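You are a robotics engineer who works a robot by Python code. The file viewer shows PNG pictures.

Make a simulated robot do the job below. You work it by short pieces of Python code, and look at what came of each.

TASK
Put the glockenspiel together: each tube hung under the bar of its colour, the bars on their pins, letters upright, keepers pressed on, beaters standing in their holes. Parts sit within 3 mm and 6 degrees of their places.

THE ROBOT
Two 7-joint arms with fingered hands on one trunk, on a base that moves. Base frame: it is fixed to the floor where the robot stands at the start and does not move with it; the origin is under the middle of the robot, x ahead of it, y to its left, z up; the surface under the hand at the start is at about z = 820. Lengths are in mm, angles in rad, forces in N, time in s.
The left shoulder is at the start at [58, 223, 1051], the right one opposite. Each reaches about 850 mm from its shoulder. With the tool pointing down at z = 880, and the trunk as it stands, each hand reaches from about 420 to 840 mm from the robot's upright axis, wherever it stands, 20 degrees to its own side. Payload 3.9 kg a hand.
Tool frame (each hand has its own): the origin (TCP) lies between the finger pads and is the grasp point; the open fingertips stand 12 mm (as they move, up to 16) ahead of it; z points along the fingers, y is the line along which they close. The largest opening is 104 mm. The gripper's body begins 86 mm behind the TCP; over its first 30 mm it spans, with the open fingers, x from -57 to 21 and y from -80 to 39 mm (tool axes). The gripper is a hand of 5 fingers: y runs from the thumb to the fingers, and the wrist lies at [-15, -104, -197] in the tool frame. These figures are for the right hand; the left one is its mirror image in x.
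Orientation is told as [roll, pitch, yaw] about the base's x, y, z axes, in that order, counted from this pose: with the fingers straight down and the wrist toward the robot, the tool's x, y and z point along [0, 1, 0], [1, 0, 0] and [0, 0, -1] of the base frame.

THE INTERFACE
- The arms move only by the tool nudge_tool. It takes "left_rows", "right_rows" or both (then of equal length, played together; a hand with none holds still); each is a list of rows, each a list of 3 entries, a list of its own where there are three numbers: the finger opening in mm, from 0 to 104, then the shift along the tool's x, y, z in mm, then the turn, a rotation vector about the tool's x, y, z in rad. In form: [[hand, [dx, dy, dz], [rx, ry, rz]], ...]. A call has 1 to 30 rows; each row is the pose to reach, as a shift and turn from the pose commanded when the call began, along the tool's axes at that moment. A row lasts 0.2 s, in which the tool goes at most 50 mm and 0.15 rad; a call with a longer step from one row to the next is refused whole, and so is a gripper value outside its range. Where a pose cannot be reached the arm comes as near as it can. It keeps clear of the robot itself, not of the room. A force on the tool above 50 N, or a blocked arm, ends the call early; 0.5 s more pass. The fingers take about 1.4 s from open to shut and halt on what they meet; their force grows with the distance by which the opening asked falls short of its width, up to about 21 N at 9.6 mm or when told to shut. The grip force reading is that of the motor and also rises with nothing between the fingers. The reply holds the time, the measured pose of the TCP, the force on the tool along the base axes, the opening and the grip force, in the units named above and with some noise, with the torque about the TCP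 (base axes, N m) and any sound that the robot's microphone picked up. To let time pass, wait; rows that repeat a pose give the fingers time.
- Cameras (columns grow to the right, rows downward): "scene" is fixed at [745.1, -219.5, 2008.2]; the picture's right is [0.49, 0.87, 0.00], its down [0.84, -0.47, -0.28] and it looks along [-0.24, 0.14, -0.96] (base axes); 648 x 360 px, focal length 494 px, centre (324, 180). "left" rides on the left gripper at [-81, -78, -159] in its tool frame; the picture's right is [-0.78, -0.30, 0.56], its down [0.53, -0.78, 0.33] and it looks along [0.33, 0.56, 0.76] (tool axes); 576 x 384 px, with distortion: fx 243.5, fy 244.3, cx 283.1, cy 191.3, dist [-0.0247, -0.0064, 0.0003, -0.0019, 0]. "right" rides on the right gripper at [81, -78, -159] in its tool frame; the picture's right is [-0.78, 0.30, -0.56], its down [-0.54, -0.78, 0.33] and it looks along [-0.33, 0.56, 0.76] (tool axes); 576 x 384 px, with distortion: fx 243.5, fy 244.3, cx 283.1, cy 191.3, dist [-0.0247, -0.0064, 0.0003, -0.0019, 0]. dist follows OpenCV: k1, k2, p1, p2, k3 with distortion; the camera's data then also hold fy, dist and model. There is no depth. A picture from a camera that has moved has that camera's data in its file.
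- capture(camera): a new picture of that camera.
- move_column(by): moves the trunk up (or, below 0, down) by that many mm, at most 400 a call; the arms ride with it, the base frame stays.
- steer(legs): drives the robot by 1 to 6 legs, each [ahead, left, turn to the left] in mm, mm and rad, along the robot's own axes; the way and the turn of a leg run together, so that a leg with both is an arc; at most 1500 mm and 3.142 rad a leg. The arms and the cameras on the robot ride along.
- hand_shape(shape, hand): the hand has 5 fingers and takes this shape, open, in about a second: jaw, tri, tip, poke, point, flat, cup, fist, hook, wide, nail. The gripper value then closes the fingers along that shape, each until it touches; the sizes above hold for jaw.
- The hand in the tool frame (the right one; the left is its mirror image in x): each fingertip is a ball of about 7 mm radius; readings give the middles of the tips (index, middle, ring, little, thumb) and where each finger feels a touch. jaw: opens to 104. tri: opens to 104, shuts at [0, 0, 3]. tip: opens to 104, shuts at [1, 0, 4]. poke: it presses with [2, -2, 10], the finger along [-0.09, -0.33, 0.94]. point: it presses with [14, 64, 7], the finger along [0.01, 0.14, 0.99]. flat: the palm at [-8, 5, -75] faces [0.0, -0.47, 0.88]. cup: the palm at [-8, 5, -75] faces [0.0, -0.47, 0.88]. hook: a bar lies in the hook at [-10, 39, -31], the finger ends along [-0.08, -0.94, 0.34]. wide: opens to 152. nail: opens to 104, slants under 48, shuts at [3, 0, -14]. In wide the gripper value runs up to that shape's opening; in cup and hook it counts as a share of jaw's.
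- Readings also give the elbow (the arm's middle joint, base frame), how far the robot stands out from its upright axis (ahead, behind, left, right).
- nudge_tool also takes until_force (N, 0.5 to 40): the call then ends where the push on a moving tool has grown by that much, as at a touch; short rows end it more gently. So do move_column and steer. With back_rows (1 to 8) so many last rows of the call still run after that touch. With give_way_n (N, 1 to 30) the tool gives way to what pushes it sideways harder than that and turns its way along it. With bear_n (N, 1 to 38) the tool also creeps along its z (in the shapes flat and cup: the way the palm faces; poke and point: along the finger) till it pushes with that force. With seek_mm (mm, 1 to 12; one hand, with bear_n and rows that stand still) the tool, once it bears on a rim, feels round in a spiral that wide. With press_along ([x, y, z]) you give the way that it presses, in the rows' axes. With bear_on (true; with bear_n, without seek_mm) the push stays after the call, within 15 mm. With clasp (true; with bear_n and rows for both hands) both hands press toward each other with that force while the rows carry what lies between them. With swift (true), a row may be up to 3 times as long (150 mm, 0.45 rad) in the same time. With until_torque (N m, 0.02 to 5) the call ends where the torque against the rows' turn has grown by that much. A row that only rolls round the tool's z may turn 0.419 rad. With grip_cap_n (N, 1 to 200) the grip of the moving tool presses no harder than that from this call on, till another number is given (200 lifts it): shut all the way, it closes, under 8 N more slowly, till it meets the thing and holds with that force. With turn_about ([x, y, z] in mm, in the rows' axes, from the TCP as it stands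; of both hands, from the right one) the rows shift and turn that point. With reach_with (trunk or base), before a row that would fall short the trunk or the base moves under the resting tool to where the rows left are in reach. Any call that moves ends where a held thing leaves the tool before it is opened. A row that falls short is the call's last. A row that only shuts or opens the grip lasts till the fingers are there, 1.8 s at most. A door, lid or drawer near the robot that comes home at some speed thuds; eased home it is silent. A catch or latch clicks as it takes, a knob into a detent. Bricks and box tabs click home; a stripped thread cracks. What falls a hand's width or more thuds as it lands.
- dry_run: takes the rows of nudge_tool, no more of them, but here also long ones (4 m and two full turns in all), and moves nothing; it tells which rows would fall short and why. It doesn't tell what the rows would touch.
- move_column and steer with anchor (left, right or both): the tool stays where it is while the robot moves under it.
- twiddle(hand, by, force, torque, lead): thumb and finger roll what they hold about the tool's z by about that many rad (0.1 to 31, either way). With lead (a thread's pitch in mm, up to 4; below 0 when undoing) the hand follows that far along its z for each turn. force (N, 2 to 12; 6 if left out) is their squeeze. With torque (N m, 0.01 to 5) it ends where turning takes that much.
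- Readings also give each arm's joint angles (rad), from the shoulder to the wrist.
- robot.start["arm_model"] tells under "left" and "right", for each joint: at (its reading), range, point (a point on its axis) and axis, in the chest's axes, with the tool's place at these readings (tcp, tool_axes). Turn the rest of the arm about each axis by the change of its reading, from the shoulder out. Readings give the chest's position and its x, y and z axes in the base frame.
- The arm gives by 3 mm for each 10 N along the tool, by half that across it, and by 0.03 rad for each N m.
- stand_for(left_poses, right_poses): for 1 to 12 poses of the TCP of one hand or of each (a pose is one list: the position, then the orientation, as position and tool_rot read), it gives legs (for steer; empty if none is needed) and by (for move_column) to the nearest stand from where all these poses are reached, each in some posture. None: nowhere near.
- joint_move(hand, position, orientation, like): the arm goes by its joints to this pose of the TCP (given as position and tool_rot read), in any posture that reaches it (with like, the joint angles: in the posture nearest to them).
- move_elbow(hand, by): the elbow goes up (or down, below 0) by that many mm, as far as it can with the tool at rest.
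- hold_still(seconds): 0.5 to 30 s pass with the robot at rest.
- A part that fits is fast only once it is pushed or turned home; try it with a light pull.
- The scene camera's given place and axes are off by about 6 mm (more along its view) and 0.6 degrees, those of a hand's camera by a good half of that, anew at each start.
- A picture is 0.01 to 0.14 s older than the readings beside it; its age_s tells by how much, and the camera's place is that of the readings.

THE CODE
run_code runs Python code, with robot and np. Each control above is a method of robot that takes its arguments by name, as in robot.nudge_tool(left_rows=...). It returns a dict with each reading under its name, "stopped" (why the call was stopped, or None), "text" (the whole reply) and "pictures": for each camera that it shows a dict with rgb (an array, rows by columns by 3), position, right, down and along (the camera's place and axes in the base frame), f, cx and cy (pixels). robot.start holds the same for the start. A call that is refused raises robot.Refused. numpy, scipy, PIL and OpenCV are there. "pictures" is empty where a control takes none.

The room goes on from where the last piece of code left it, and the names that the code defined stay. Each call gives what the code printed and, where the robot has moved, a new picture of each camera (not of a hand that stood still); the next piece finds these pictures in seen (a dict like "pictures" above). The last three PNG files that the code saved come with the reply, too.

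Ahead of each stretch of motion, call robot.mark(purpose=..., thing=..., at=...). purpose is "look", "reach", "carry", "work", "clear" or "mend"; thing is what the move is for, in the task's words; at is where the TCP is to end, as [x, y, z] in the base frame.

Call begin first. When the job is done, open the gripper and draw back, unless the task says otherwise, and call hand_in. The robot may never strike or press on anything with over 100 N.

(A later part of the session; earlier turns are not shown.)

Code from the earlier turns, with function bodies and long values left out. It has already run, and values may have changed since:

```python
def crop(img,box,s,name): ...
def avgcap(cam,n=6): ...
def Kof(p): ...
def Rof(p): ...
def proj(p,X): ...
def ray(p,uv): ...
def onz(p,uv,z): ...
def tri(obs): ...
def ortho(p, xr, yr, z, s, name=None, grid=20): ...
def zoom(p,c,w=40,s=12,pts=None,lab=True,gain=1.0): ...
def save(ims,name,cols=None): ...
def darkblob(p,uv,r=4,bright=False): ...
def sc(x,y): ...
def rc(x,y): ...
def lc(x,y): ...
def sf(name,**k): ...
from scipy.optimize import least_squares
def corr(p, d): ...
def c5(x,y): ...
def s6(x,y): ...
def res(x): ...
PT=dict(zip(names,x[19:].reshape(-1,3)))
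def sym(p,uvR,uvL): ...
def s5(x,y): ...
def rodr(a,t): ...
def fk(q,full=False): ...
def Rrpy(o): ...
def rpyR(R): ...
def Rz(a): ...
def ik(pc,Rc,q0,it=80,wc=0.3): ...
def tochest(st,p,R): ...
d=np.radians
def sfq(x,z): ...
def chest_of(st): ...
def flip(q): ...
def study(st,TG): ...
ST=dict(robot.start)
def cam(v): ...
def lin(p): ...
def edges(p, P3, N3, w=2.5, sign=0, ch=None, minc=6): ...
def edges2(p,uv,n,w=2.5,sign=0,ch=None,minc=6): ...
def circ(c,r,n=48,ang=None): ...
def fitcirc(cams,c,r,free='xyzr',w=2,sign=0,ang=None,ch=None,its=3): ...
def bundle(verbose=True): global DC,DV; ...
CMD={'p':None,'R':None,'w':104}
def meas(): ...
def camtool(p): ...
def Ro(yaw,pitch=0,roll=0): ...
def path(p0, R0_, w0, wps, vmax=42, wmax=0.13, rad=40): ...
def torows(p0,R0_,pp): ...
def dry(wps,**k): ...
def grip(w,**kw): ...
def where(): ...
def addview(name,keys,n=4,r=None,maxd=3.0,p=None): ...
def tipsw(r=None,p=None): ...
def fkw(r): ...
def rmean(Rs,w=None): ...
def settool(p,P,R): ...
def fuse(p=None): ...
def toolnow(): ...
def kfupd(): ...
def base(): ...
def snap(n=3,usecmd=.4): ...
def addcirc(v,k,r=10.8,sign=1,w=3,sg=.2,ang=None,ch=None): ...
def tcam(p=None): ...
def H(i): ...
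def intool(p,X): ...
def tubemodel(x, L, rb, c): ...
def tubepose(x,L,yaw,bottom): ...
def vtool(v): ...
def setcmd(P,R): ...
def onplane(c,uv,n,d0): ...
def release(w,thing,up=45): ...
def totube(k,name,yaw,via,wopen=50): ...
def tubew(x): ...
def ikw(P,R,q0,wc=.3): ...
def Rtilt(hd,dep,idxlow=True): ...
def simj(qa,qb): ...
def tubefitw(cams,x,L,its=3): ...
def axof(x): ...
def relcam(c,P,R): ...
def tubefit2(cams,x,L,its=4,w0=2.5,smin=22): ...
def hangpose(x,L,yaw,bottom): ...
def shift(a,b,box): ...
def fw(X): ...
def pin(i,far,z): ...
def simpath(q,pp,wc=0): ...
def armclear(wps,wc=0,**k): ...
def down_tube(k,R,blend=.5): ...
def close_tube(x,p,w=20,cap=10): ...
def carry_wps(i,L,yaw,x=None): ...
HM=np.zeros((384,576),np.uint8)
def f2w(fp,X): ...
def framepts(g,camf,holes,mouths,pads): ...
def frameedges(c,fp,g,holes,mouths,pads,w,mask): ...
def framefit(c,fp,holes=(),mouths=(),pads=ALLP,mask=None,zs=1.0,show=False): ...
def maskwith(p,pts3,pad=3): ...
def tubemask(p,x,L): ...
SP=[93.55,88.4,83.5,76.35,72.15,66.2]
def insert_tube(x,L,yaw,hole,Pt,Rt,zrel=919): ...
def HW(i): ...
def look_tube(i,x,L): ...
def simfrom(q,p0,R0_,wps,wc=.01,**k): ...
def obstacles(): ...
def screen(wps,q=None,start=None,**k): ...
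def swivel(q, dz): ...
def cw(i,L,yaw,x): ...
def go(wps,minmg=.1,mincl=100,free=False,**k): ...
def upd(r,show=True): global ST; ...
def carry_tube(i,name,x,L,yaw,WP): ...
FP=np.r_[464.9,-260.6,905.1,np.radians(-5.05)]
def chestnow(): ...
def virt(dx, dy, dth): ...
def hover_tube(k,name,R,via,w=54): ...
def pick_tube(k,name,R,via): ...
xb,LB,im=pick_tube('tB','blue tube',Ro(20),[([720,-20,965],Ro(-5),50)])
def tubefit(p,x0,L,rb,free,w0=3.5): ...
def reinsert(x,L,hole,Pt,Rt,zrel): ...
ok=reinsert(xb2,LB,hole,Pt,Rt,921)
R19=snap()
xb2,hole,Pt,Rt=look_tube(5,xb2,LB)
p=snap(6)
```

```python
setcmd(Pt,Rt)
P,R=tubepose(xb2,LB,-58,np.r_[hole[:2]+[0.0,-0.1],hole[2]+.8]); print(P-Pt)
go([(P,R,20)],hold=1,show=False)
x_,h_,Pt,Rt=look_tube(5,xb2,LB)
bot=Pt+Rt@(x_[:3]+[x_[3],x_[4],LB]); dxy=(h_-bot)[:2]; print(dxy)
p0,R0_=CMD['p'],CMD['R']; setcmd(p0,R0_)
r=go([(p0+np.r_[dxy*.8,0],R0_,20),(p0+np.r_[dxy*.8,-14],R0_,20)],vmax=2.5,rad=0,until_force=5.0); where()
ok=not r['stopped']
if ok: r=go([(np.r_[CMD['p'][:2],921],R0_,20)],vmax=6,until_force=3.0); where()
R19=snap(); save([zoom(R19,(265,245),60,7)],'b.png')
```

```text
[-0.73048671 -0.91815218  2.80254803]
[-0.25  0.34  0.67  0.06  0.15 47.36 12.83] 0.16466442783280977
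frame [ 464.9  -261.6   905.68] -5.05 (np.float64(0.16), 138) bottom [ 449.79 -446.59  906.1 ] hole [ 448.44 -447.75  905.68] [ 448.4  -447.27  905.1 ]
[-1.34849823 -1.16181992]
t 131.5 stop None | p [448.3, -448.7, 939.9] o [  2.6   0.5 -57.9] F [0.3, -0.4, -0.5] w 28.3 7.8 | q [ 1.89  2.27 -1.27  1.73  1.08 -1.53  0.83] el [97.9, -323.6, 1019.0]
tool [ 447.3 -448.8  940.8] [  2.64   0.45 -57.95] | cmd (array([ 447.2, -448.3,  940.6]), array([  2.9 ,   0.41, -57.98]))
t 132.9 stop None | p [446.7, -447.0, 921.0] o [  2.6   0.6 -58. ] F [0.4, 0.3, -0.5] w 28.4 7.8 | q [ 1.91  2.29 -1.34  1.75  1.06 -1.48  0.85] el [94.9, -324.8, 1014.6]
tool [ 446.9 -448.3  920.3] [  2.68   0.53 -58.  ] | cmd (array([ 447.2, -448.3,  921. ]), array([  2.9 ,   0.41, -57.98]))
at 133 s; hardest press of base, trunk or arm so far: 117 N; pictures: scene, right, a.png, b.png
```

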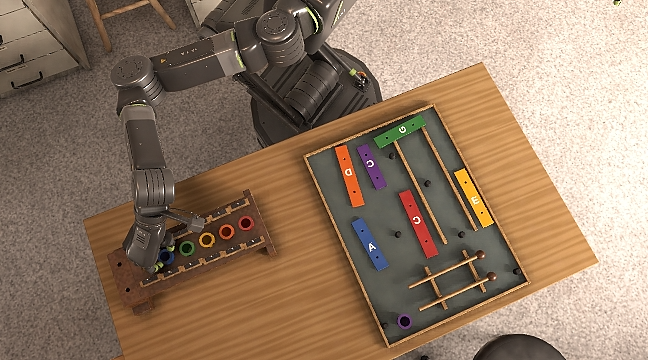

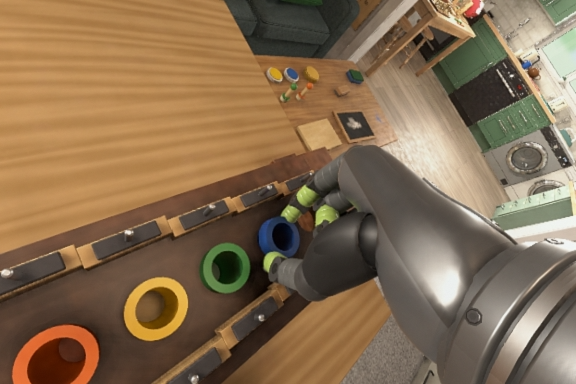

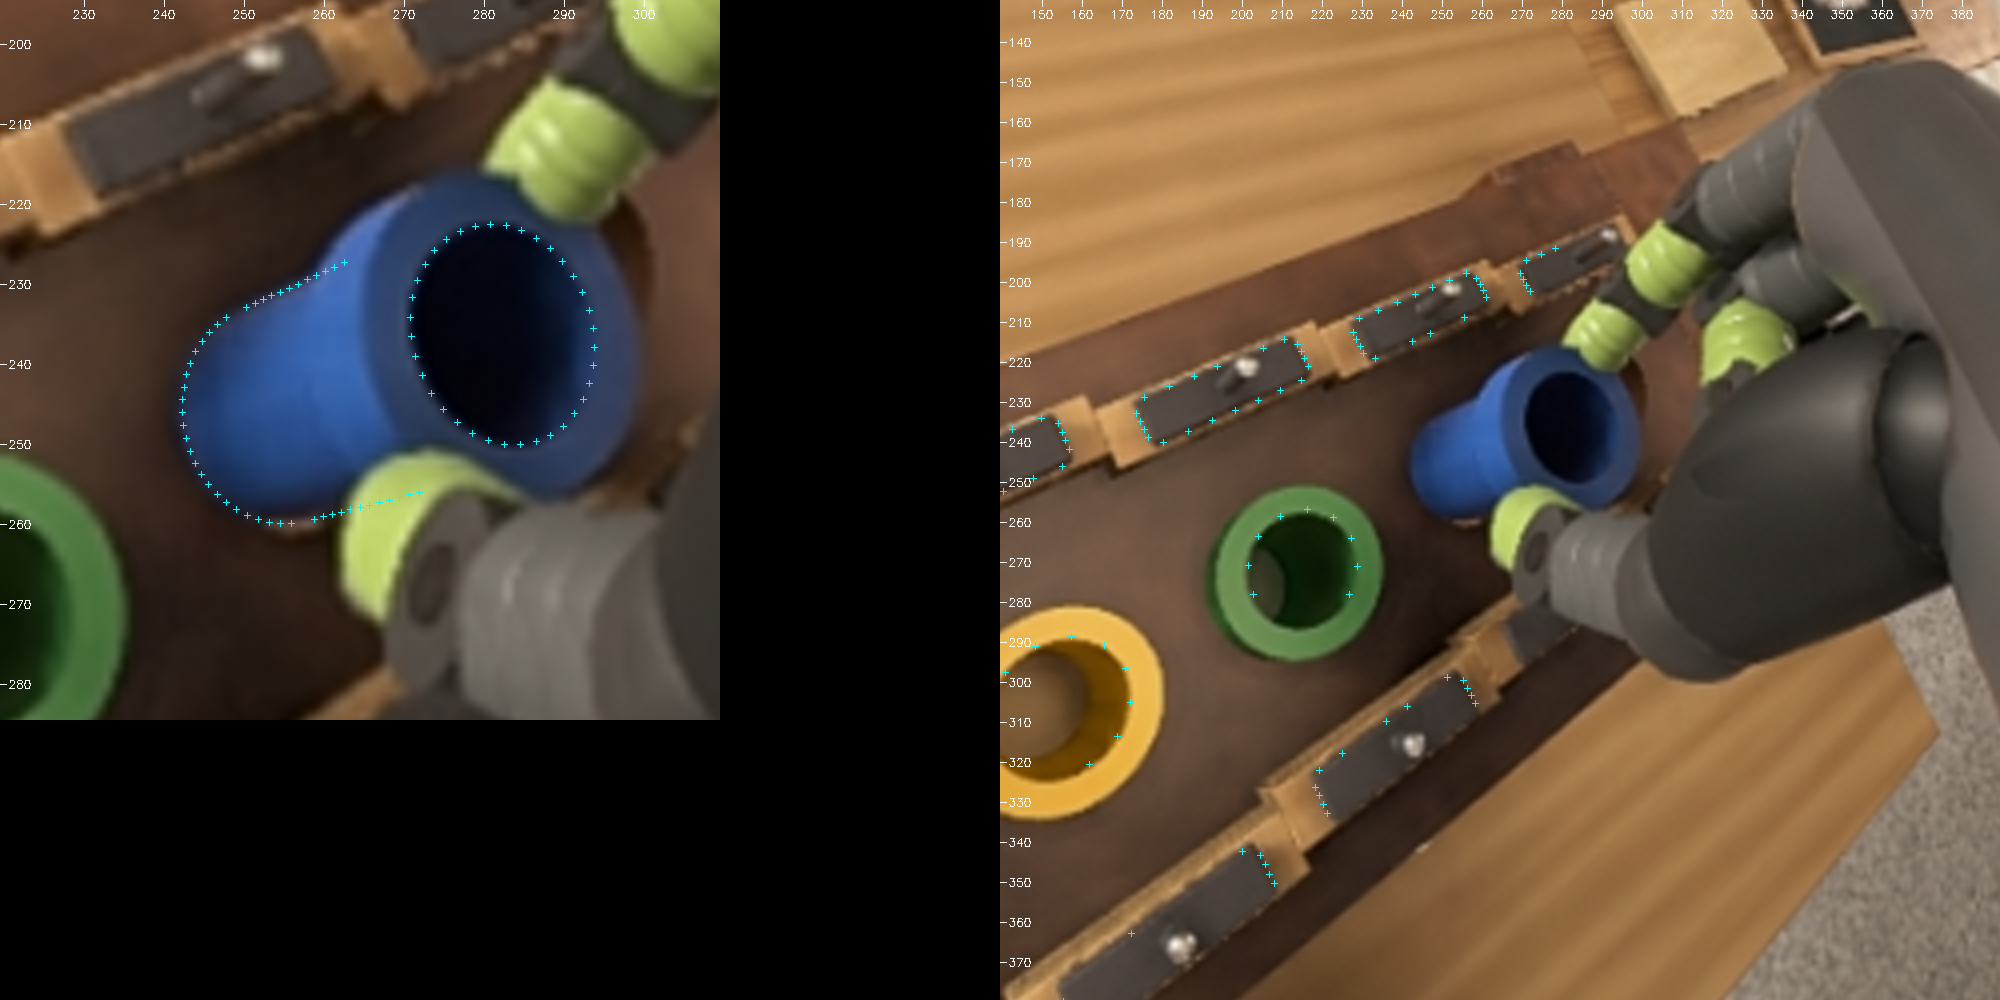

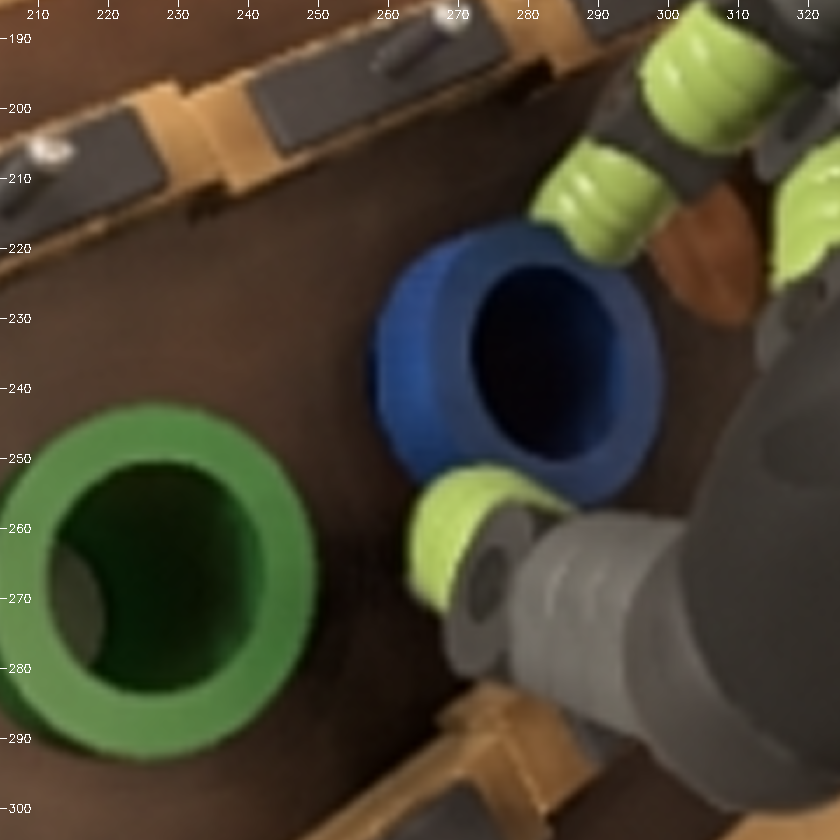

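```python
p0,R0_=release(36,'blue tube')
TCH=np.array([0,.8,-.6])*1.0
TCH=np.array([.0,.7,-.7])
xp,LP,im=pick_tube('tP','purple tube',Ro(-15),[(p0+[0,0,50],R0_,38),([620,-290,975],Ro(-40),50),([790,-90,935],Ro(-18),54)])
save([im],'b.png')
p0,R0_=base(); P,R=tubepose(xp,LP,-66,HW(6)+[0,0,42])
WP=[(p0+[-5,-3,45],R0_,20),(p0+[-50,-60,100],Ro(-22),20),([600,-340,P[2]+4],Ro(-48),20),(P,R,20)]
xp2,hole,Pt,Rt=carry_tube(6,'purple tube',xp,LP,-66,WP)
```

```text
t 134.2 stop None | p [446.7, -446.9, 921.3] o [  2.6   0.5 -58. ] F [-0.3, 0.7, 0.4] w 35.8 0.0 | q [ 1.91  2.29 -1.34  1.75  1.06 -1.48  0.85] el [94.9, -324.8, 1014.6]
{'elbow': 122, 'link': 122, 'mg': np.float64(0.3), 'j': 2, 'err': np.float64(0.0), 'q': array([ 1.62,  1.01, -1.24,  1.06,  0.96, -1.25,  0.78]), 'el': array([ 443., -161., 1024.])}
t 138.5 stop None | p [825.5, -57.6, 901.6] o [ -0.1   0.1 -15.2] F [0.2, -0.6, -1.1] w 53.0 0.2 | q [ 1.7   1.02 -1.24  1.05  0.97 -1.31  0.74] el [444.0, -155.3, 1036.2]
tool [825.3 -58.  901.4] [ -0.08   0.02 -15.23] | cmd (array([822.9, -53.6, 902.7]), array([  0.,   0., -15.]))
tube [822.57 -53.45 870.2   10.95] [822.73 -53.14 870.2 ] 0.2404244720127007
t 139.8 stop None | p [822.6, -53.3, 870.4] o [ -0.1   0.2 -15.2] F [-0.1, 0.0, 0.1] w 46.0 0.0 | q [ 1.63  1.03 -1.25  1.09  0.96 -1.26  0.79] el [441.8, -160.7, 1023.2]
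tool [821.8 -53.1 870.1] [ -0.1    0.14 -15.21] | cmd (array([822.8, -53.8, 870.7]), array([  0.,   0., -15.]))
tube in tool [ 0.16  0.78  0.09 10.95] 0.14066423809901088
t 141.8 stop None | p [822.2, -52.7, 871.5] o [ -0.1   0.2 -15.2] F [-0.9, 0.5, 0.9] w 28.1 8.2 | q [ 1.63  1.03 -1.24  1.08  0.96 -1.26  0.78] el [443.9, -160.9, 1023.1]
   tips [[0.1, 20.2, 4.3], [-9.2, -4.0, -52.6], [-25.0, -7.7, -60.1], [-35.6, -7.8, -65.4], [0.1, -22.1, 2.4]]
[[-0.3, 15.4, 3.6], None, None, None, [1.5, -16.7, 3.0]]
[-0.06 -0.82  0.09  0.1   0.44 39.7  12.83] 0.13355615081052546
{'elbow': 127, 'link': 127, 'mg': np.float64(0.31), 'j': 6, 'err': np.float64(0.0), 'q': array([ 1.91,  2.23, -1.38,  1.58,  0.97, -1.49,  0.87]), 'el': array([ 113., -326., 1014.])}
t 145.8 stop None | p [444.8, -495.9, 984.9] o [ -0.2   0.7 -65.9] F [0.8, 0.0, 0.3] w 28.0 7.5 | q [ 1.89  2.13 -1.13  1.5   0.94 -1.69  0.75] el [140.7, -328.2, 1029.3]
tool [ 444.  -496.7  984.8] [ -0.3    0.61 -65.91] | cmd (array([ 444.7, -494.7,  986.9]), array([ -0.15,   0.63, -66.  ]))
t 147.6 stop None | p [446.3, -495.0, 952.8] o [ -0.1   0.9 -65.9] F [0.0, -0.1, 0.6] w 28.0 8.2 | q [ 1.93  2.17 -1.24  1.54  0.95 -1.62  0.8 ] el [130.7, -326.0, 1019.9]
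tool [ 445.5 -495.3  953.4] [ 3.000e-02  8.900e-01 -6.591e+01] | cmd (array([ 444.7, -494.7,  951.9]), array([ -0.15,   0.63, -66.  ]))
[-0.32 -0.66  0.09  0.05  0.2  39.7  12.83] 0.09990925415362834
frame [ 465.31 -262.01  905.13] -5.11 (np.float64(0.14), 131) bottom [ 444.68 -494.38  913.38] hole [ 444.5  -494.68  905.13] [ 444.28 -493.94  905.1 ]
at 148 s; hardest press of base, trunk or arm so far: 117 N; pictures: scene, right, b.png, a.png
```

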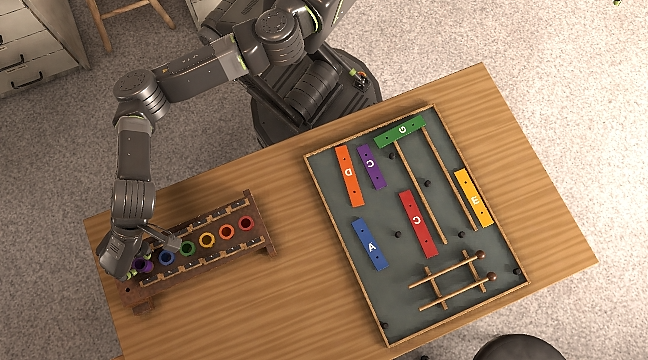

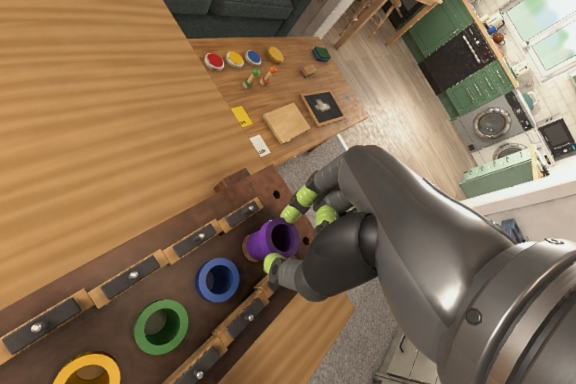

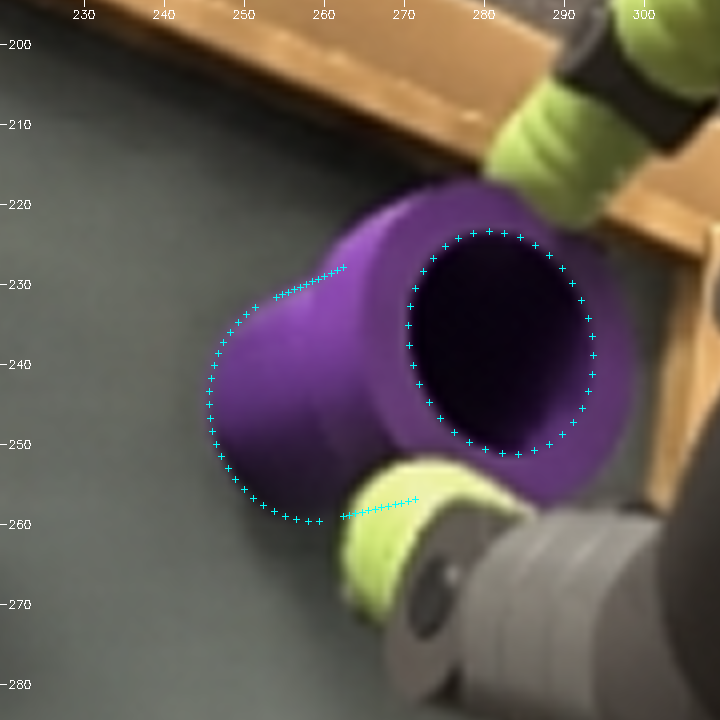

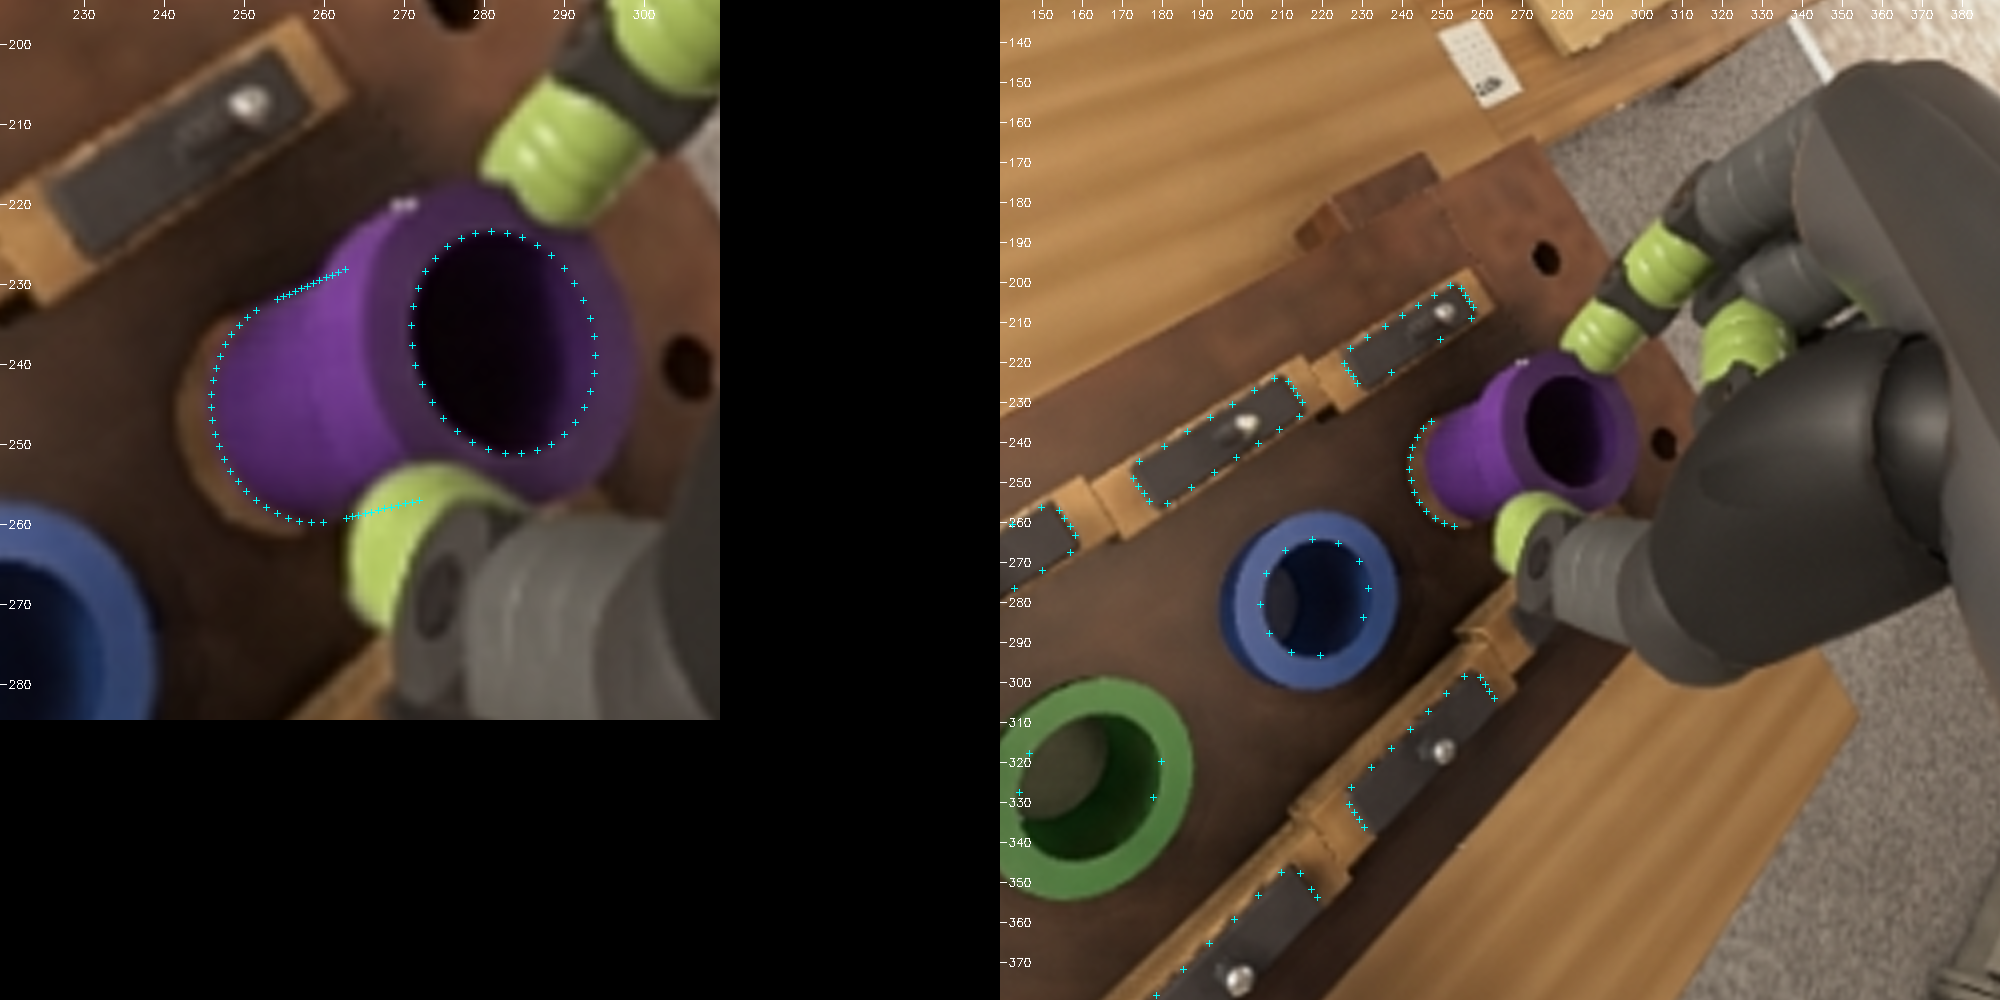

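```python
VB1=snap(4,usecmd=.2); fpB,_,_=framefit(cam(VB1),FP,(6,),range(1,6),mask=tubemask(VB1,xp2,LP),zs=.7)
for uv in ((276,194),(305,240)):
    X=onz(cam(VB1),darkblob(VB1,uv,7),fpB[2])[0]; x,e,n=fitcirc([cam(VB1)],X,4.5,free='xyr',sign=1,w=2); print(((x[:3]-fpB[:3])@Rz(fpB[3])).round(2),x[3].round(2),e)
setcmd(Pt,Rt); dxy=np.array([-.2,-.3,0])
r=go([(Pt+dxy+[0,0,-4],Rt,20),(Pt+dxy+[0,0,-22],Rt,20)],vmax=3,rad=0,until_force=4.0); where()
ok=not r['stopped']
if ok: r=go([(np.r_[CMD['p'][:2],921],Rt,20)],vmax=5,until_force=3.0); where()
R19=snap(); save([zoom(R19,(265,245),60,7)],'b.png')
```

```text
[  30.03 -288.75    0.  ] 4.52 0.20499060446256553
[ -29.58 -288.65    0.  ] 4.43 0.10854423122422371
t 149.8 stop None | p [446.2, -493.1, 930.4] o [  0.1   0.9 -66. ] F [-0.2, -0.7, -1.2] w 28.0 8.4 | q [ 1.95  2.2  -1.32  1.57  0.95 -1.57  0.83] el [121.1, -325.0, 1014.4]
tool [ 445.5 -493.7  930.2] [  0.09   0.91 -65.96] | cmd (array([ 445.1, -495.5,  931.2]), array([  0.  ,   0.85, -65.92]))
t 151.1 stop None | p [445.8, -493.6, 921.3] o [ -0.1   0.9 -65.9] F [0.7, -0.1, -0.2] w 28.0 8.4 | q [ 1.96  2.21 -1.35  1.57  0.95 -1.55  0.84] el [119.6, -328.0, 1010.4]
tool [ 445.  -494.9  921. ] [ 4.000e-02  9.000e-01 -6.596e+01] | cmd (array([ 445.1, -495.5,  921. ]), array([  0.  ,   0.85, -65.92]))
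at 151 s; hardest press of base, trunk or arm so far: 117 N; pictures: scene, right, b.png
```

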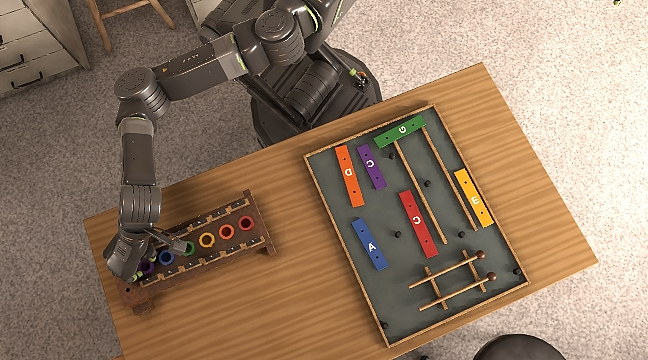

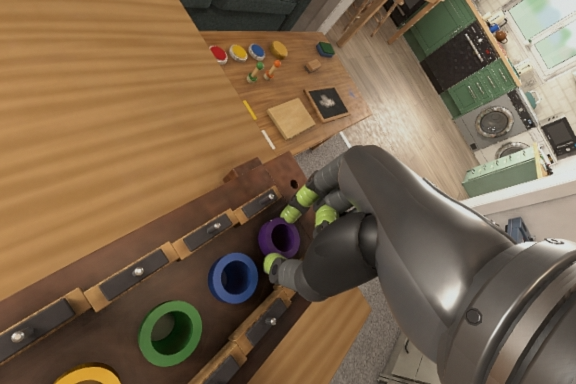

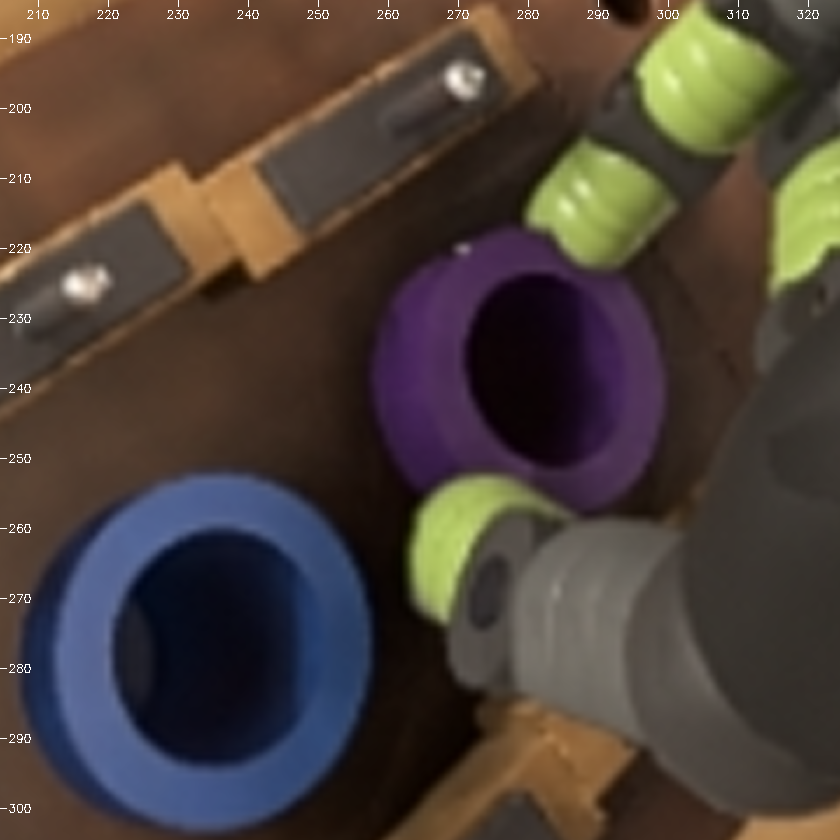

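```python
p0,R0_=release(36,'purple tube')
r=go([(p0+[0,0,52],R0_,38)],vmax=30)
BAR={'C':dict(h=('Cn','Cf'),slot=1,name='red C bar',ch=[-.8,.45,.35]),'D':dict(h=('Dn','Df'),slot=2,name='orange D bar',ch=[-.8,0,.6]),'E':dict(h=('Ef','En'),slot=3,name='yellow E bar',ch=[-.55,-.55,.6]),
'G':dict(h=('Gl','Gr'),slot=4,name='green G bar',ch=[.65,-.7,.25]),'A':dict(h=('Af','An'),slot=5,name='blue A bar',ch=[.6,.2,-.8]),'c':dict(h=('cn','cf'),slot=6,name='purple C bar',ch=[-.25,.8,-.55])}
def barpts(B,dim,camb):
    # bar frame: origin top centre, x toward the letter's top (far pin), z up
    L,W,t,rh,sp=dim; P=[];N=[];S=[]
    for n,h,tt,l,m in (([1,0,0],L/2,[0,1,0],W/2,10),([-1,0,0],L/2,[0,1,0],W/2,10),([0,1,0],W/2,[1,0,0],L/2,30),([0,-1,0],W/2,[1,0,0],L/2,30)):
        n=np.array(n,float); q=h*n+np.outer(np.linspace(-1,1,m)*(l-2.5),tt); vis=camb@n>h
        if vis: q[:,2]-=t
        P.append(q); N.append(np.tile(n,(m,1))); S+=[2 if vis else 0]*m
    for s in (1,-1):
        c,n=circ([s*sp/2,0,0],rh,16); P.append(c); N.append(n); S+=[1]*16
    return np.concatenate(P),np.concatenate(N),np.array(S)
def bar_edges(c,B,dim,pos,Rb,w,mask,use=(0,1,2)):
    camb=(c['position']-pos)@Rb; P,N,S=barpts(B,dim,camb); Pw=P@Rb.T+pos; Nw=N@Rb.T; Tw=np.cross(N,[0,0,1.])@Rb.T
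    uv=proj(c,Pw); t=proj(c,Pw+.1*Tw)-uv; t/=np.linalg.norm(t,axis=1,keepdims=True)+1e-12; n=np.c_[t[:,1],-t[:,0]]; n*=np.sign(((proj(c,Pw+.1*Nw)-uv)*n).sum(1))[:,None]
    e=uv.copy(); ok=np.zeros(len(P),bool); m=S!=1
    e[m],_,ok[m]=edges2(c,uv[m],n[m],w,1,B['ch'],5); m=S==1
    e[m],_,ok[m]=edges2(c,uv[m],n[m],min(w,2.2),1,None,8)
    q=np.clip(uv.round().astype(int),0,[mask.shape[1]-1,mask.shape[0]-1]); ok&=(mask[q[:,1],q[:,0]]==0)&np.isin(S,use)
    return camb,e,n,ok,S
ims=[]
for k,B in BAR.items():
    a,b=PT[B['h'][0]],PT[B['h'][1]]; sp=SP[B['slot']-1]; x=np.r_[(a+b)/2,np.arctan2(*(b-a)[[1,0]]),sp/.552,30,5,2.8]
    vs={'C':['R1','R9','R10','R11','R13'],'D':['R1','R4','R0','R16'],'E':['R1','R2','R3','R16'],'G':['R1','R16'],'A':['R1','R4','R5','R10','R11','R13'],'c':['R1','R0','R16']}[k]; cams=[cam(v) for v in vs]; z0=x[2]
    for w in (4,2,1.5):
        E=[bar_edges(c,B,(*x[4:8],sp),x[:3],Rz(x[3]),w,HM) for c in cams]
        s=least_squares(lambda y:np.r_[np.concatenate([((proj(c,barpts(B,(*y[4:8],sp),cb)[0]@Rz(y[3]).T+y[:3])-e)*n).sum(1)[ok] for c,(cb,e,n,ok,S) in zip(cams,E)]),(y[2]-z0)*3,(y[6]-5)*.3],x,loss='cauchy',f_scale=.3,x_scale='jac'); x=s.x
    B['x']=x; B['sp']=sp; print(k,x[:3].round(1),np.degrees(x[3]).round(2),'L W t rh',x[4:].round(2),np.median(abs(s.fun)).round(2))
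save([ortho(cam('R3'),(560,800),(195,300),835.3,4,None,10),ortho(cam('R2'),(560,900),(150,300),835.3,2.8,None,20),ortho(cam('S0'),(560,900),(150,300),835.3,2.8,None,20),ortho(cam('L0'),(560,900),(150,300),835.3,2.8,None,20)],'a.png')
```

```text
t 152.4 stop None | p [445.8, -493.6, 921.4] o [  0.1   0.9 -65.9] F [0.2, 0.8, -0.3] w 35.0 0.1 | q [ 1.96  2.21 -1.35  1.57  0.95 -1.55  0.84] el [119.6, -328.0, 1010.4]
t 153.7 stop None | p [444.9, -495.1, 971.8] o [  0.1   1.  -65.9] F [-1.1, -0.2, -0.9] w 37.4 0.2 | q [ 1.89  2.15 -1.16  1.51  0.96 -1.66  0.77] el [140.0, -327.7, 1023.5]
C [646.5 100.4 835.3] -7.96 L W t rh [169.54  30.23   5.4    2.77] 0.1
D [461.2  14.8 835. ] -13.37 L W t rh [160.25  30.12   5.38   2.7 ] 0.1
E [658.3 253.9 834.7] 174.49 L W t rh [151.35  30.43   0.43   2.65] 0.07
G [423.2 182.8 844.9] -91.01 L W t rh [138.87  30.1    4.87   3.1 ] 0.27
A [633.2 -27.7 835. ] 178.87 L W t rh [130.35  30.09   3.15   2.83] 0.13
c [467.7  75.3 835. ] -5.73 L W t rh [120.01  30.2    4.86   2.59] 0.1
at 154 s; hardest press of base, trunk or arm so far: 117 N; pictures: scene, right, a.png
```

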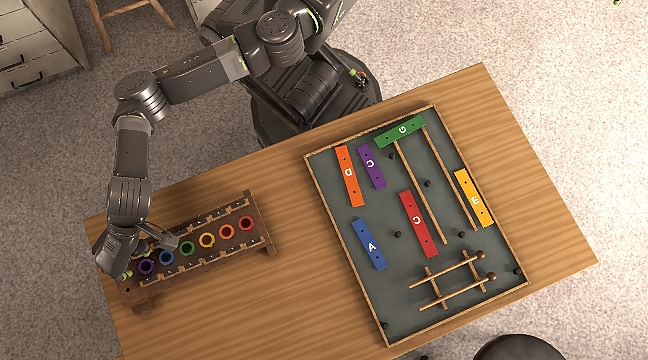

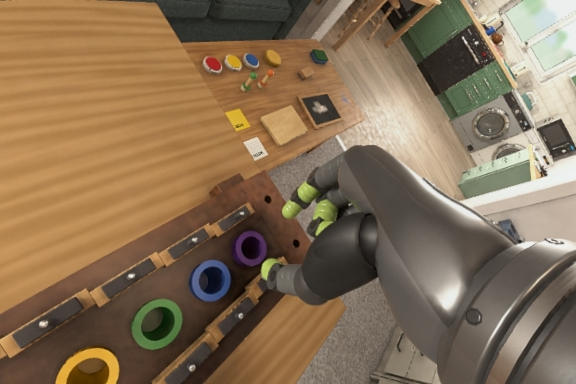

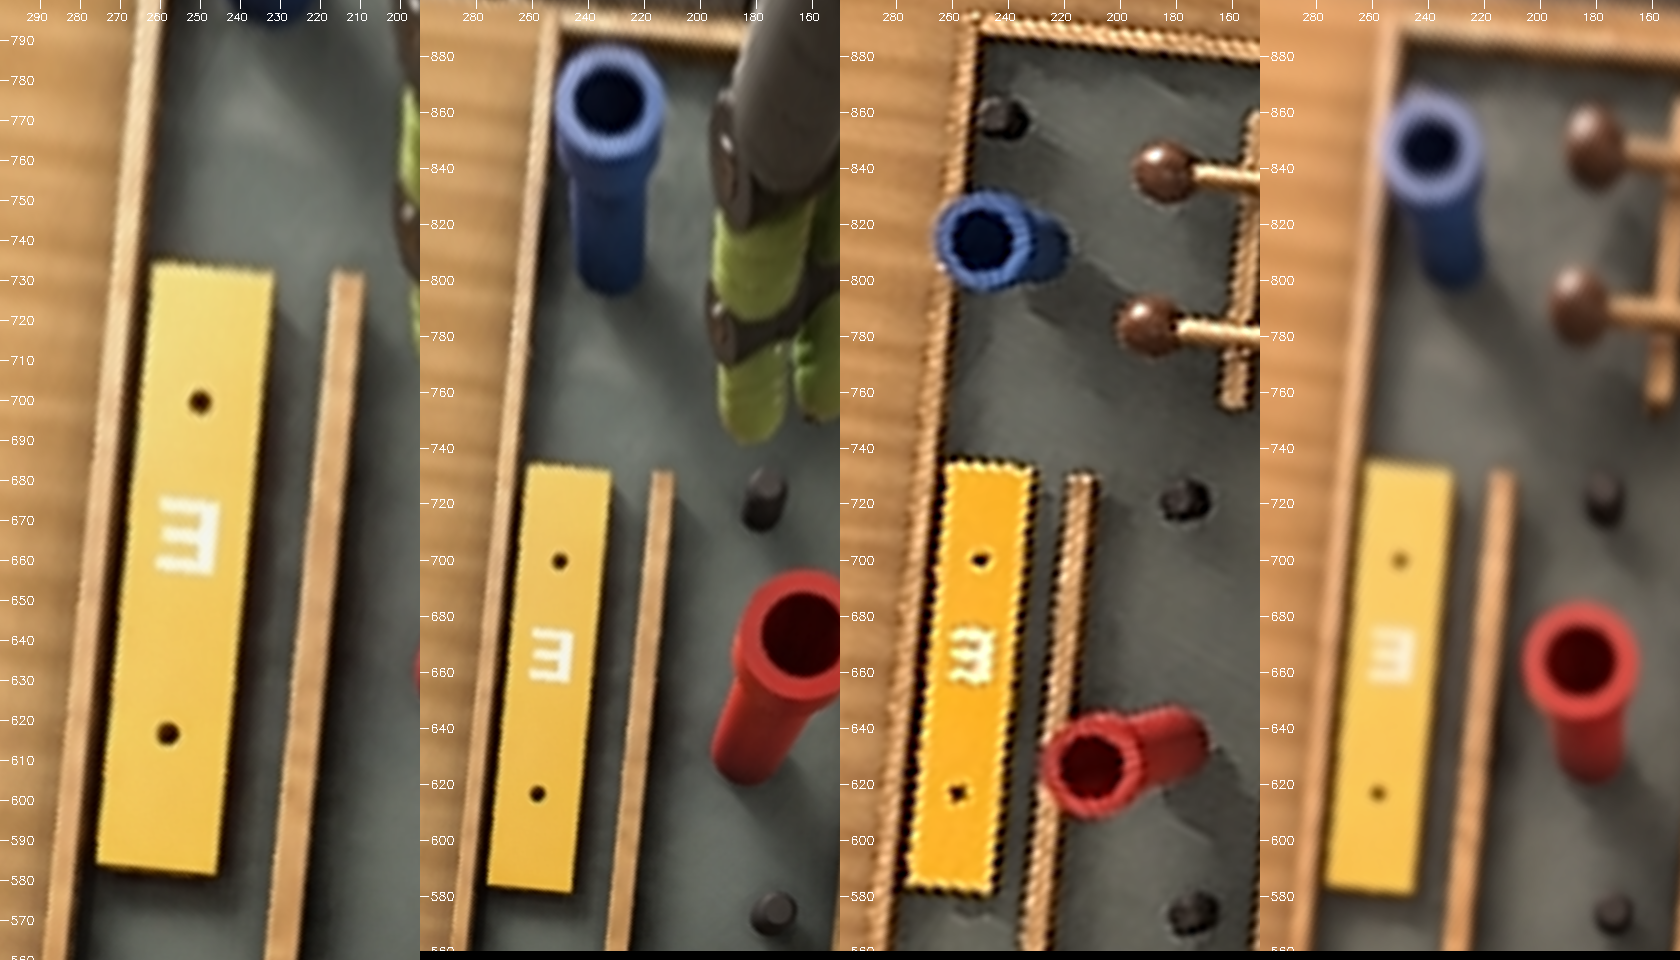

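```python
for k,B in BAR.items():
    B['dim']=(B['x'][4],30.1,5.0,2.75,B['sp']); B['pos']=B['x'][:3].copy(); B['ang']=np.degrees(B['x'][3])
    if k!='G': B['pos'][2]=835.2
FP=np.r_[465.0,-261.4,905.3,np.radians(-5.08)]
def yawpath(pa,ya,pb,yb,zc=975,via=None,w0=20,w1=20,lift=40):
    # lift, carry with an even turn, end above pb
    pa=np.array(pa,float); pb=np.array(pb,float); a=np.r_[pa[:2],pa[2]+lift]; b=pb.copy()
    m=np.array(via if via is not None else np.r_[(a[:2]+b[:2])/2,zc],float); out=[(a,Ro(ya),w0)]
    l1=np.linalg.norm(m-a); l2=np.linalg.norm(b-m)
    for s in (.5,1): out.append((a+(m-a)*s+[0,0,(m-a)[2]*(.3 if s<1 and m[2]>a[2] else 0)],Ro(ya+(yb-ya)*s*l1/(l1+l2)),w1))
    for s in (.5,1): out.append((m+(b-m)*s+[0,0,(m-b)[2]*(.3 if s<1 and m[2]>b[2] else 0)],Ro(ya+(yb-ya)*(l1+s*l2)/(l1+l2)),w1))
    return out
def chain(steps,q=None,start=None,y0=None):
    p,R=start or base(); y=np.degrees(rpyR(R)[2]) if y0 is None else y0; q=ST['right_joint angles'] if q is None else q
    for name,pb,yb,via in steps:
        pb=np.array(pb,float); wp=yawpath(p,y,pb+[0,0,30],yb,via=via,lift=20 if p[2]>950 else 40)+[(pb,Ro(yb),20)]
        s=screen(wp,q=q,start=(p,Ro(y))); print('  ',name,{a:(b.tolist() if hasattr(b,'tolist') else b) for a,b in s.items()}); q=s['q']; p=pb; y=yb
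    return q,p,y
SL=lambda i:HW(i)+[0,0,27]
V=[610,-220,980]
chain([('A',[633,-28,841],89,V),('s5',SL(5),-95,V),('E0',[658,252,846],84.5,[640,-100,985]),('E1',[745,232,841],84.5,[700,240,890]),('s3',SL(3),-95,[640,-150,985])]);
for st in ((-5,-170,-26),(-5,-170,-20),(-2,-120,-22),(-8,-220,-22)):
    CHOV=None; ch,_=virt(st[0],st[1],d(st[2])); CHOV=ch; print(st)
    q0=ikw(SL(3)+[0,0,40],Ro(-95),[1.8,1.7,-1.3,1.9,1,-1.6,1.6],.05)[0]
    chain([('s3',SL(3),-95,SL(3)+[0,0,50]),('C',[646,100,841],82,V),('s1',SL(1),85,[580,-100,985]),('D',[461,15,841],76.6,[500,-120,985]),('s2',SL(2),85,[500,-120,985]),('c',[468,75,841],84,[500,-120,985]),('s6',SL(6),85,[500,-120,985]),('G',[423,183,851],-1,[520,-120,985]),('s4',SL(4),85,[520,-120,985])],q=q0,start=(SL(3)+[0,0,40],Ro(-95)))
CHOV=None
```

```text
A {'elbow': 118, 'link': 109, 'mg': 0.32, 'j': 6, 'err': 0.0, 'q': [1.71, 1.39, -1.53, 1.41, 2.15, -1.29, -1.16], 'el': [368.0, -254.0, 1037.0]}
   s5 {'elbow': 121, 'link': 115, 'mg': 0.09, 'j': 6, 'err': 0.0, 'q': [1.75, 2.1, -1.28, 1.67, 0.93, -1.86, 1.49], 'el': [152.0, -332.0, 1046.0]}
   E0 {'elbow': 115, 'link': 115, 'mg': 0.07, 'j': 6, 'err': 0.0, 'q': [1.51, 0.74, -1.14, 1.28, 1.66, -1.22, -0.57], 'el': [471.0, -81.0, 987.0]}
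   E1 {'elbow': 161, 'link': 184, 'mg': 0.64, 'j': 4, 'err': 0.0, 'q': [1.6, 0.54, -1.11, 0.67, 1.71, -1.32, -0.97], 'el': [482.0, -12.0, 1005.0]}
   s3 {'elbow': 120, 'link': 120, 'mg': 0.0, 'j': 6, 'err': 2.9, 'q': [1.5, 2.08, -1.15, 1.92, 1.13, -1.93, 1.83], 'el': [162.0, -329.0, 1084.0]}
(-5, -170, -26)
   s3 {'elbow': 296, 'link': 202, 'mg': 0.0, 'j': 6, 'err': 0.3, 'q': [2.43, 0.87, -2.17, 1.89, 1.57, -1.93, 2.47], 'el': [241.0, -464.0, 1171.0]}
   C {'elbow': 136, 'link': 136, 'mg': 0.04, 'j': 6, 'err': 0.0, 'q': [1.72, -0.17, -1.44, 0.39, 1.95, -1.2, -0.97], 'el': [379.0, -149.0, 1033.0]}
   s1 {'elbow': 146, 'link': 146, 'mg': 0.23, 'j': 2, 'err': 0.0, 'q': [1.75, 1.13, -1.29, 1.71, 2.1, -1.43, -0.86], 'el': [218.0, -511.0, 1045.0]}
   D {'elbow': 120, 'link': 106, 'mg': 0.53, 'j': 6, 'err': 0.0, 'q': [1.71, 0.55, -1.53, 1.84, 1.57, -0.96, -0.05], 'el': [350.0, -376.0, 1029.0]}
   s2 {'elbow': 128, 'link': 120, 'mg': 0.47, 'j': 6, 'err': 0.0, 'q': [1.73, 1.2, -1.26, 1.65, 2.13, -1.51, -0.97], 'el': [197.0, -521.0, 1042.0]}
   c {'elbow': 104, 'link': 99, 'mg': 0.45, 'j': 6, 'err': 0.0, 'q': [1.7, 0.35, -1.51, 1.66, 1.64, -0.99, -0.19], 'el': [374.0, -317.0, 1024.0]}
   s6 {'elbow': 114, 'link': 113, 'mg': 0.13, 'j': 6, 'err': 0.0, 'q': [1.73, 1.3, -1.23, 1.15, 2.1, -1.85, -1.45], 'el': [167.0, -534.0, 1044.0]}
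   G {'elbow': 196, 'link': 196, 'mg': 0.11, 'j': 6, 'err': 0.0, 'q': [1.92, -0.24, -1.68, 1.59, 1.11, -1.6, 1.86], 'el': [369.0, -126.0, 1090.0]}
   s4 {'elbow': 198, 'link': 179, 'mg': 0.17, 'j': 2, 'err': 0.0, 'q': [1.73, 1.29, -1.26, 1.45, 2.15, -1.66, -1.2], 'el': [169.0, -533.0, 1043.0]}
(-5, -170, -20)
   s3 {'elbow': 294, 'link': 202, 'mg': 0.0, 'j': 6, 'err': 0.6, 'q': [2.6, 1.0, -2.34, 1.98, 1.58, -1.94, 2.5], 'el': [245.0, -468.0, 1171.0]}
   C {'elbow': 122, 'link': 122, 'mg': 0.03, 'j': 6, 'err': 0.0, 'q': [1.73, 0.11, -1.53, 0.74, 1.97, -1.1, -0.79], 'el': [410.0, -195.0, 1035.0]}
   s1 {'elbow': 131, 'link': 131, 'mg': 0.51, 'j': 2, 'err': 0.0, 'q': [1.83, 1.31, -1.38, 1.79, 2.14, -1.4, -0.86], 'el': [218.0, -514.0, 1051.0]}
   D {'elbow': 122, 'link': 111, 'mg': 0.55, 'j': 6, 'err': 0.0, 'q': [1.76, 0.7, -1.58, 1.94, 1.56, -0.92, 0.02], 'el': [366.0, -381.0, 1041.0]}
   s2 {'elbow': 130, 'link': 125, 'mg': 0.49, 'j': 6, 'err': 0.0, 'q': [1.8, 1.38, -1.34, 1.72, 2.16, -1.49, -0.98], 'el': [197.0, -523.0, 1047.0]}
   c {'elbow': 108, 'link': 105, 'mg': 0.47, 'j': 6, 'err': 0.0, 'q': [1.73, 0.5, -1.55, 1.77, 1.63, -0.94, -0.12], 'el': [393.0, -323.0, 1034.0]}
   s6 {'elbow': 119, 'link': 117, 'mg': 0.13, 'j': 6, 'err': 0.0, 'q': [1.78, 1.48, -1.3, 1.22, 2.14, -1.84, -1.46], 'el': [167.0, -533.0, 1046.0]}
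   G {'elbow': 185, 'link': 185, 'mg': 0.11, 'j': 6, 'err': 0.0, 'q': [1.91, -0.12, -1.68, 1.67, 1.11, -1.65, 1.92], 'el': [393.0, -121.0, 1088.0]}
   s4 {'elbow': 188, 'link': 180, 'mg': 0.28, 'j': 2, 'err': 0.0, 'q': [1.78, 1.47, -1.32, 1.52, 2.18, -1.65, -1.21], 'el': [168.0, -532.0, 1046.0]}
(-2, -120, -22)
   s3 {'elbow': 296, 'link': 202, 'mg': 0.0, 'j': 6, 'err': 1.1, 'q': [2.6, 1.09, -2.34, 1.93, 1.47, -1.94, 2.35], 'el': [218.0, -442.0, 1154.0]}
   C {'elbow': 126, 'link': 126, 'mg': 0.02, 'j': 6, 'err': 0.0, 'q': [1.74, 0.2, -1.54, 0.84, 2.0, -1.11, -0.82], 'el': [406.0, -190.0, 1036.0]}
   s1 {'elbow': 135, 'link': 135, 'mg': 0.49, 'j': 6, 'err': 0.0, 'q': [1.84, 1.33, -1.4, 1.69, 2.17, -1.48, -0.99], 'el': [198.0, -474.0, 1052.0]}
   D {'elbow': 136, 'link': 114, 'mg': 0.48, 'j': 6, 'err': 0.0, 'q': [1.75, 0.8, -1.58, 1.97, 1.64, -0.92, -0.11], 'el': [337.0, -371.0, 1040.0]}
   s2 {'elbow': 144, 'link': 128, 'mg': 0.41, 'j': 6, 'err': 0.0, 'q': [1.81, 1.38, -1.36, 1.6, 2.18, -1.57, -1.1], 'el': [182.0, -480.0, 1048.0]}
   c {'elbow': 113, 'link': 107, 'mg': 0.39, 'j': 6, 'err': 0.0, 'q': [1.73, 0.6, -1.55, 1.83, 1.68, -0.95, -0.21], 'el': [371.0, -316.0, 1033.0]}
   s6 {'elbow': 123, 'link': 120, 'mg': 0.02, 'j': 6, 'err': 0.0, 'q': [1.83, 1.37, -1.32, 0.96, 2.07, -1.95, -1.62], 'el': [184.0, -479.0, 1051.0]}
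   G {'elbow': 196, 'link': 196, 'mg': 0.0, 'j': 6, 'err': 0.0, 'q': [1.92, -0.02, -1.69, 1.84, 1.11, -1.65, 1.95], 'el': [398.0, -119.0, 1094.0]}
   s4 {'elbow': 200, 'link': 179, 'mg': 0.23, 'j': 6, 'err': 0.0, 'q': [1.81, 1.43, -1.34, 1.35, 2.17, -1.75, -1.34], 'el': [168.0, -484.0, 1047.0]}
(-8, -220, -22)
   s3 {'elbow': 291, 'link': 202, 'mg': 0.0, 'j': 6, 'err': 0.3, 'q': [2.48, 0.83, -2.21, 1.94, 1.68, -1.93, 2.61], 'el': [270.0, -486.0, 1185.0]}
   C {'elbow': 133, 'link': 133, 'mg': 0.04, 'j': 6, 'err': 0.3, 'q': [1.74, -0.3, -1.42, 0.13, 1.96, -1.21, -1.03], 'el': [371.0, -132.0, 1039.0]}
   s1 {'elbow': 142, 'link': 142, 'mg': 0.09, 'j': 4, 'err': 0.2, 'q': [1.77, 1.15, -1.3, 1.81, 2.07, -1.36, -0.73], 'el': [243.0, -549.0, 1047.0]}
   D {'elbow': 110, 'link': 106, 'mg': 0.6, 'j': 6, 'err': 0.0, 'q': [1.73, 0.49, -1.55, 1.82, 1.51, -0.94, 0.07], 'el': [379.0, -384.0, 1034.0]}
   s2 {'elbow': 120, 'link': 119, 'mg': 0.55, 'j': 6, 'err': 0.0, 'q': [1.74, 1.24, -1.27, 1.77, 2.11, -1.43, -0.84], 'el': [218.0, -563.0, 1043.0]}
   c {'elbow': 101, 'link': 99, 'mg': 0.53, 'j': 6, 'err': 0.0, 'q': [1.71, 0.3, -1.52, 1.61, 1.6, -0.97, -0.1], 'el': [395.0, -323.0, 1027.0]}
   s6 {'elbow': 112, 'link': 111, 'mg': 0.23, 'j': 6, 'err': 0.0, 'q': [1.7, 1.43, -1.22, 1.38, 2.16, -1.74, -1.31], 'el': [160.0, -585.0, 1043.0]}
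   G {'elbow': 180, 'link': 180, 'mg': 0.09, 'j': 2, 'err': 0.0, 'q': [1.9, -0.31, -1.67, 1.43, 1.11, -1.61, 1.84], 'el': [365.0, -128.0, 1082.0]}
   s4 {'elbow': 183, 'link': 181, 'mg': 0.1, 'j': 2, 'err': 0.0, 'q': [1.71, 1.38, -1.24, 1.62, 2.16, -1.57, -1.07], 'el': [177.0, -579.0, 1043.0]}
at 154 s; hardest press of base, trunk or arm so far: 117 N; pictures: none, as the robot has not moved
```

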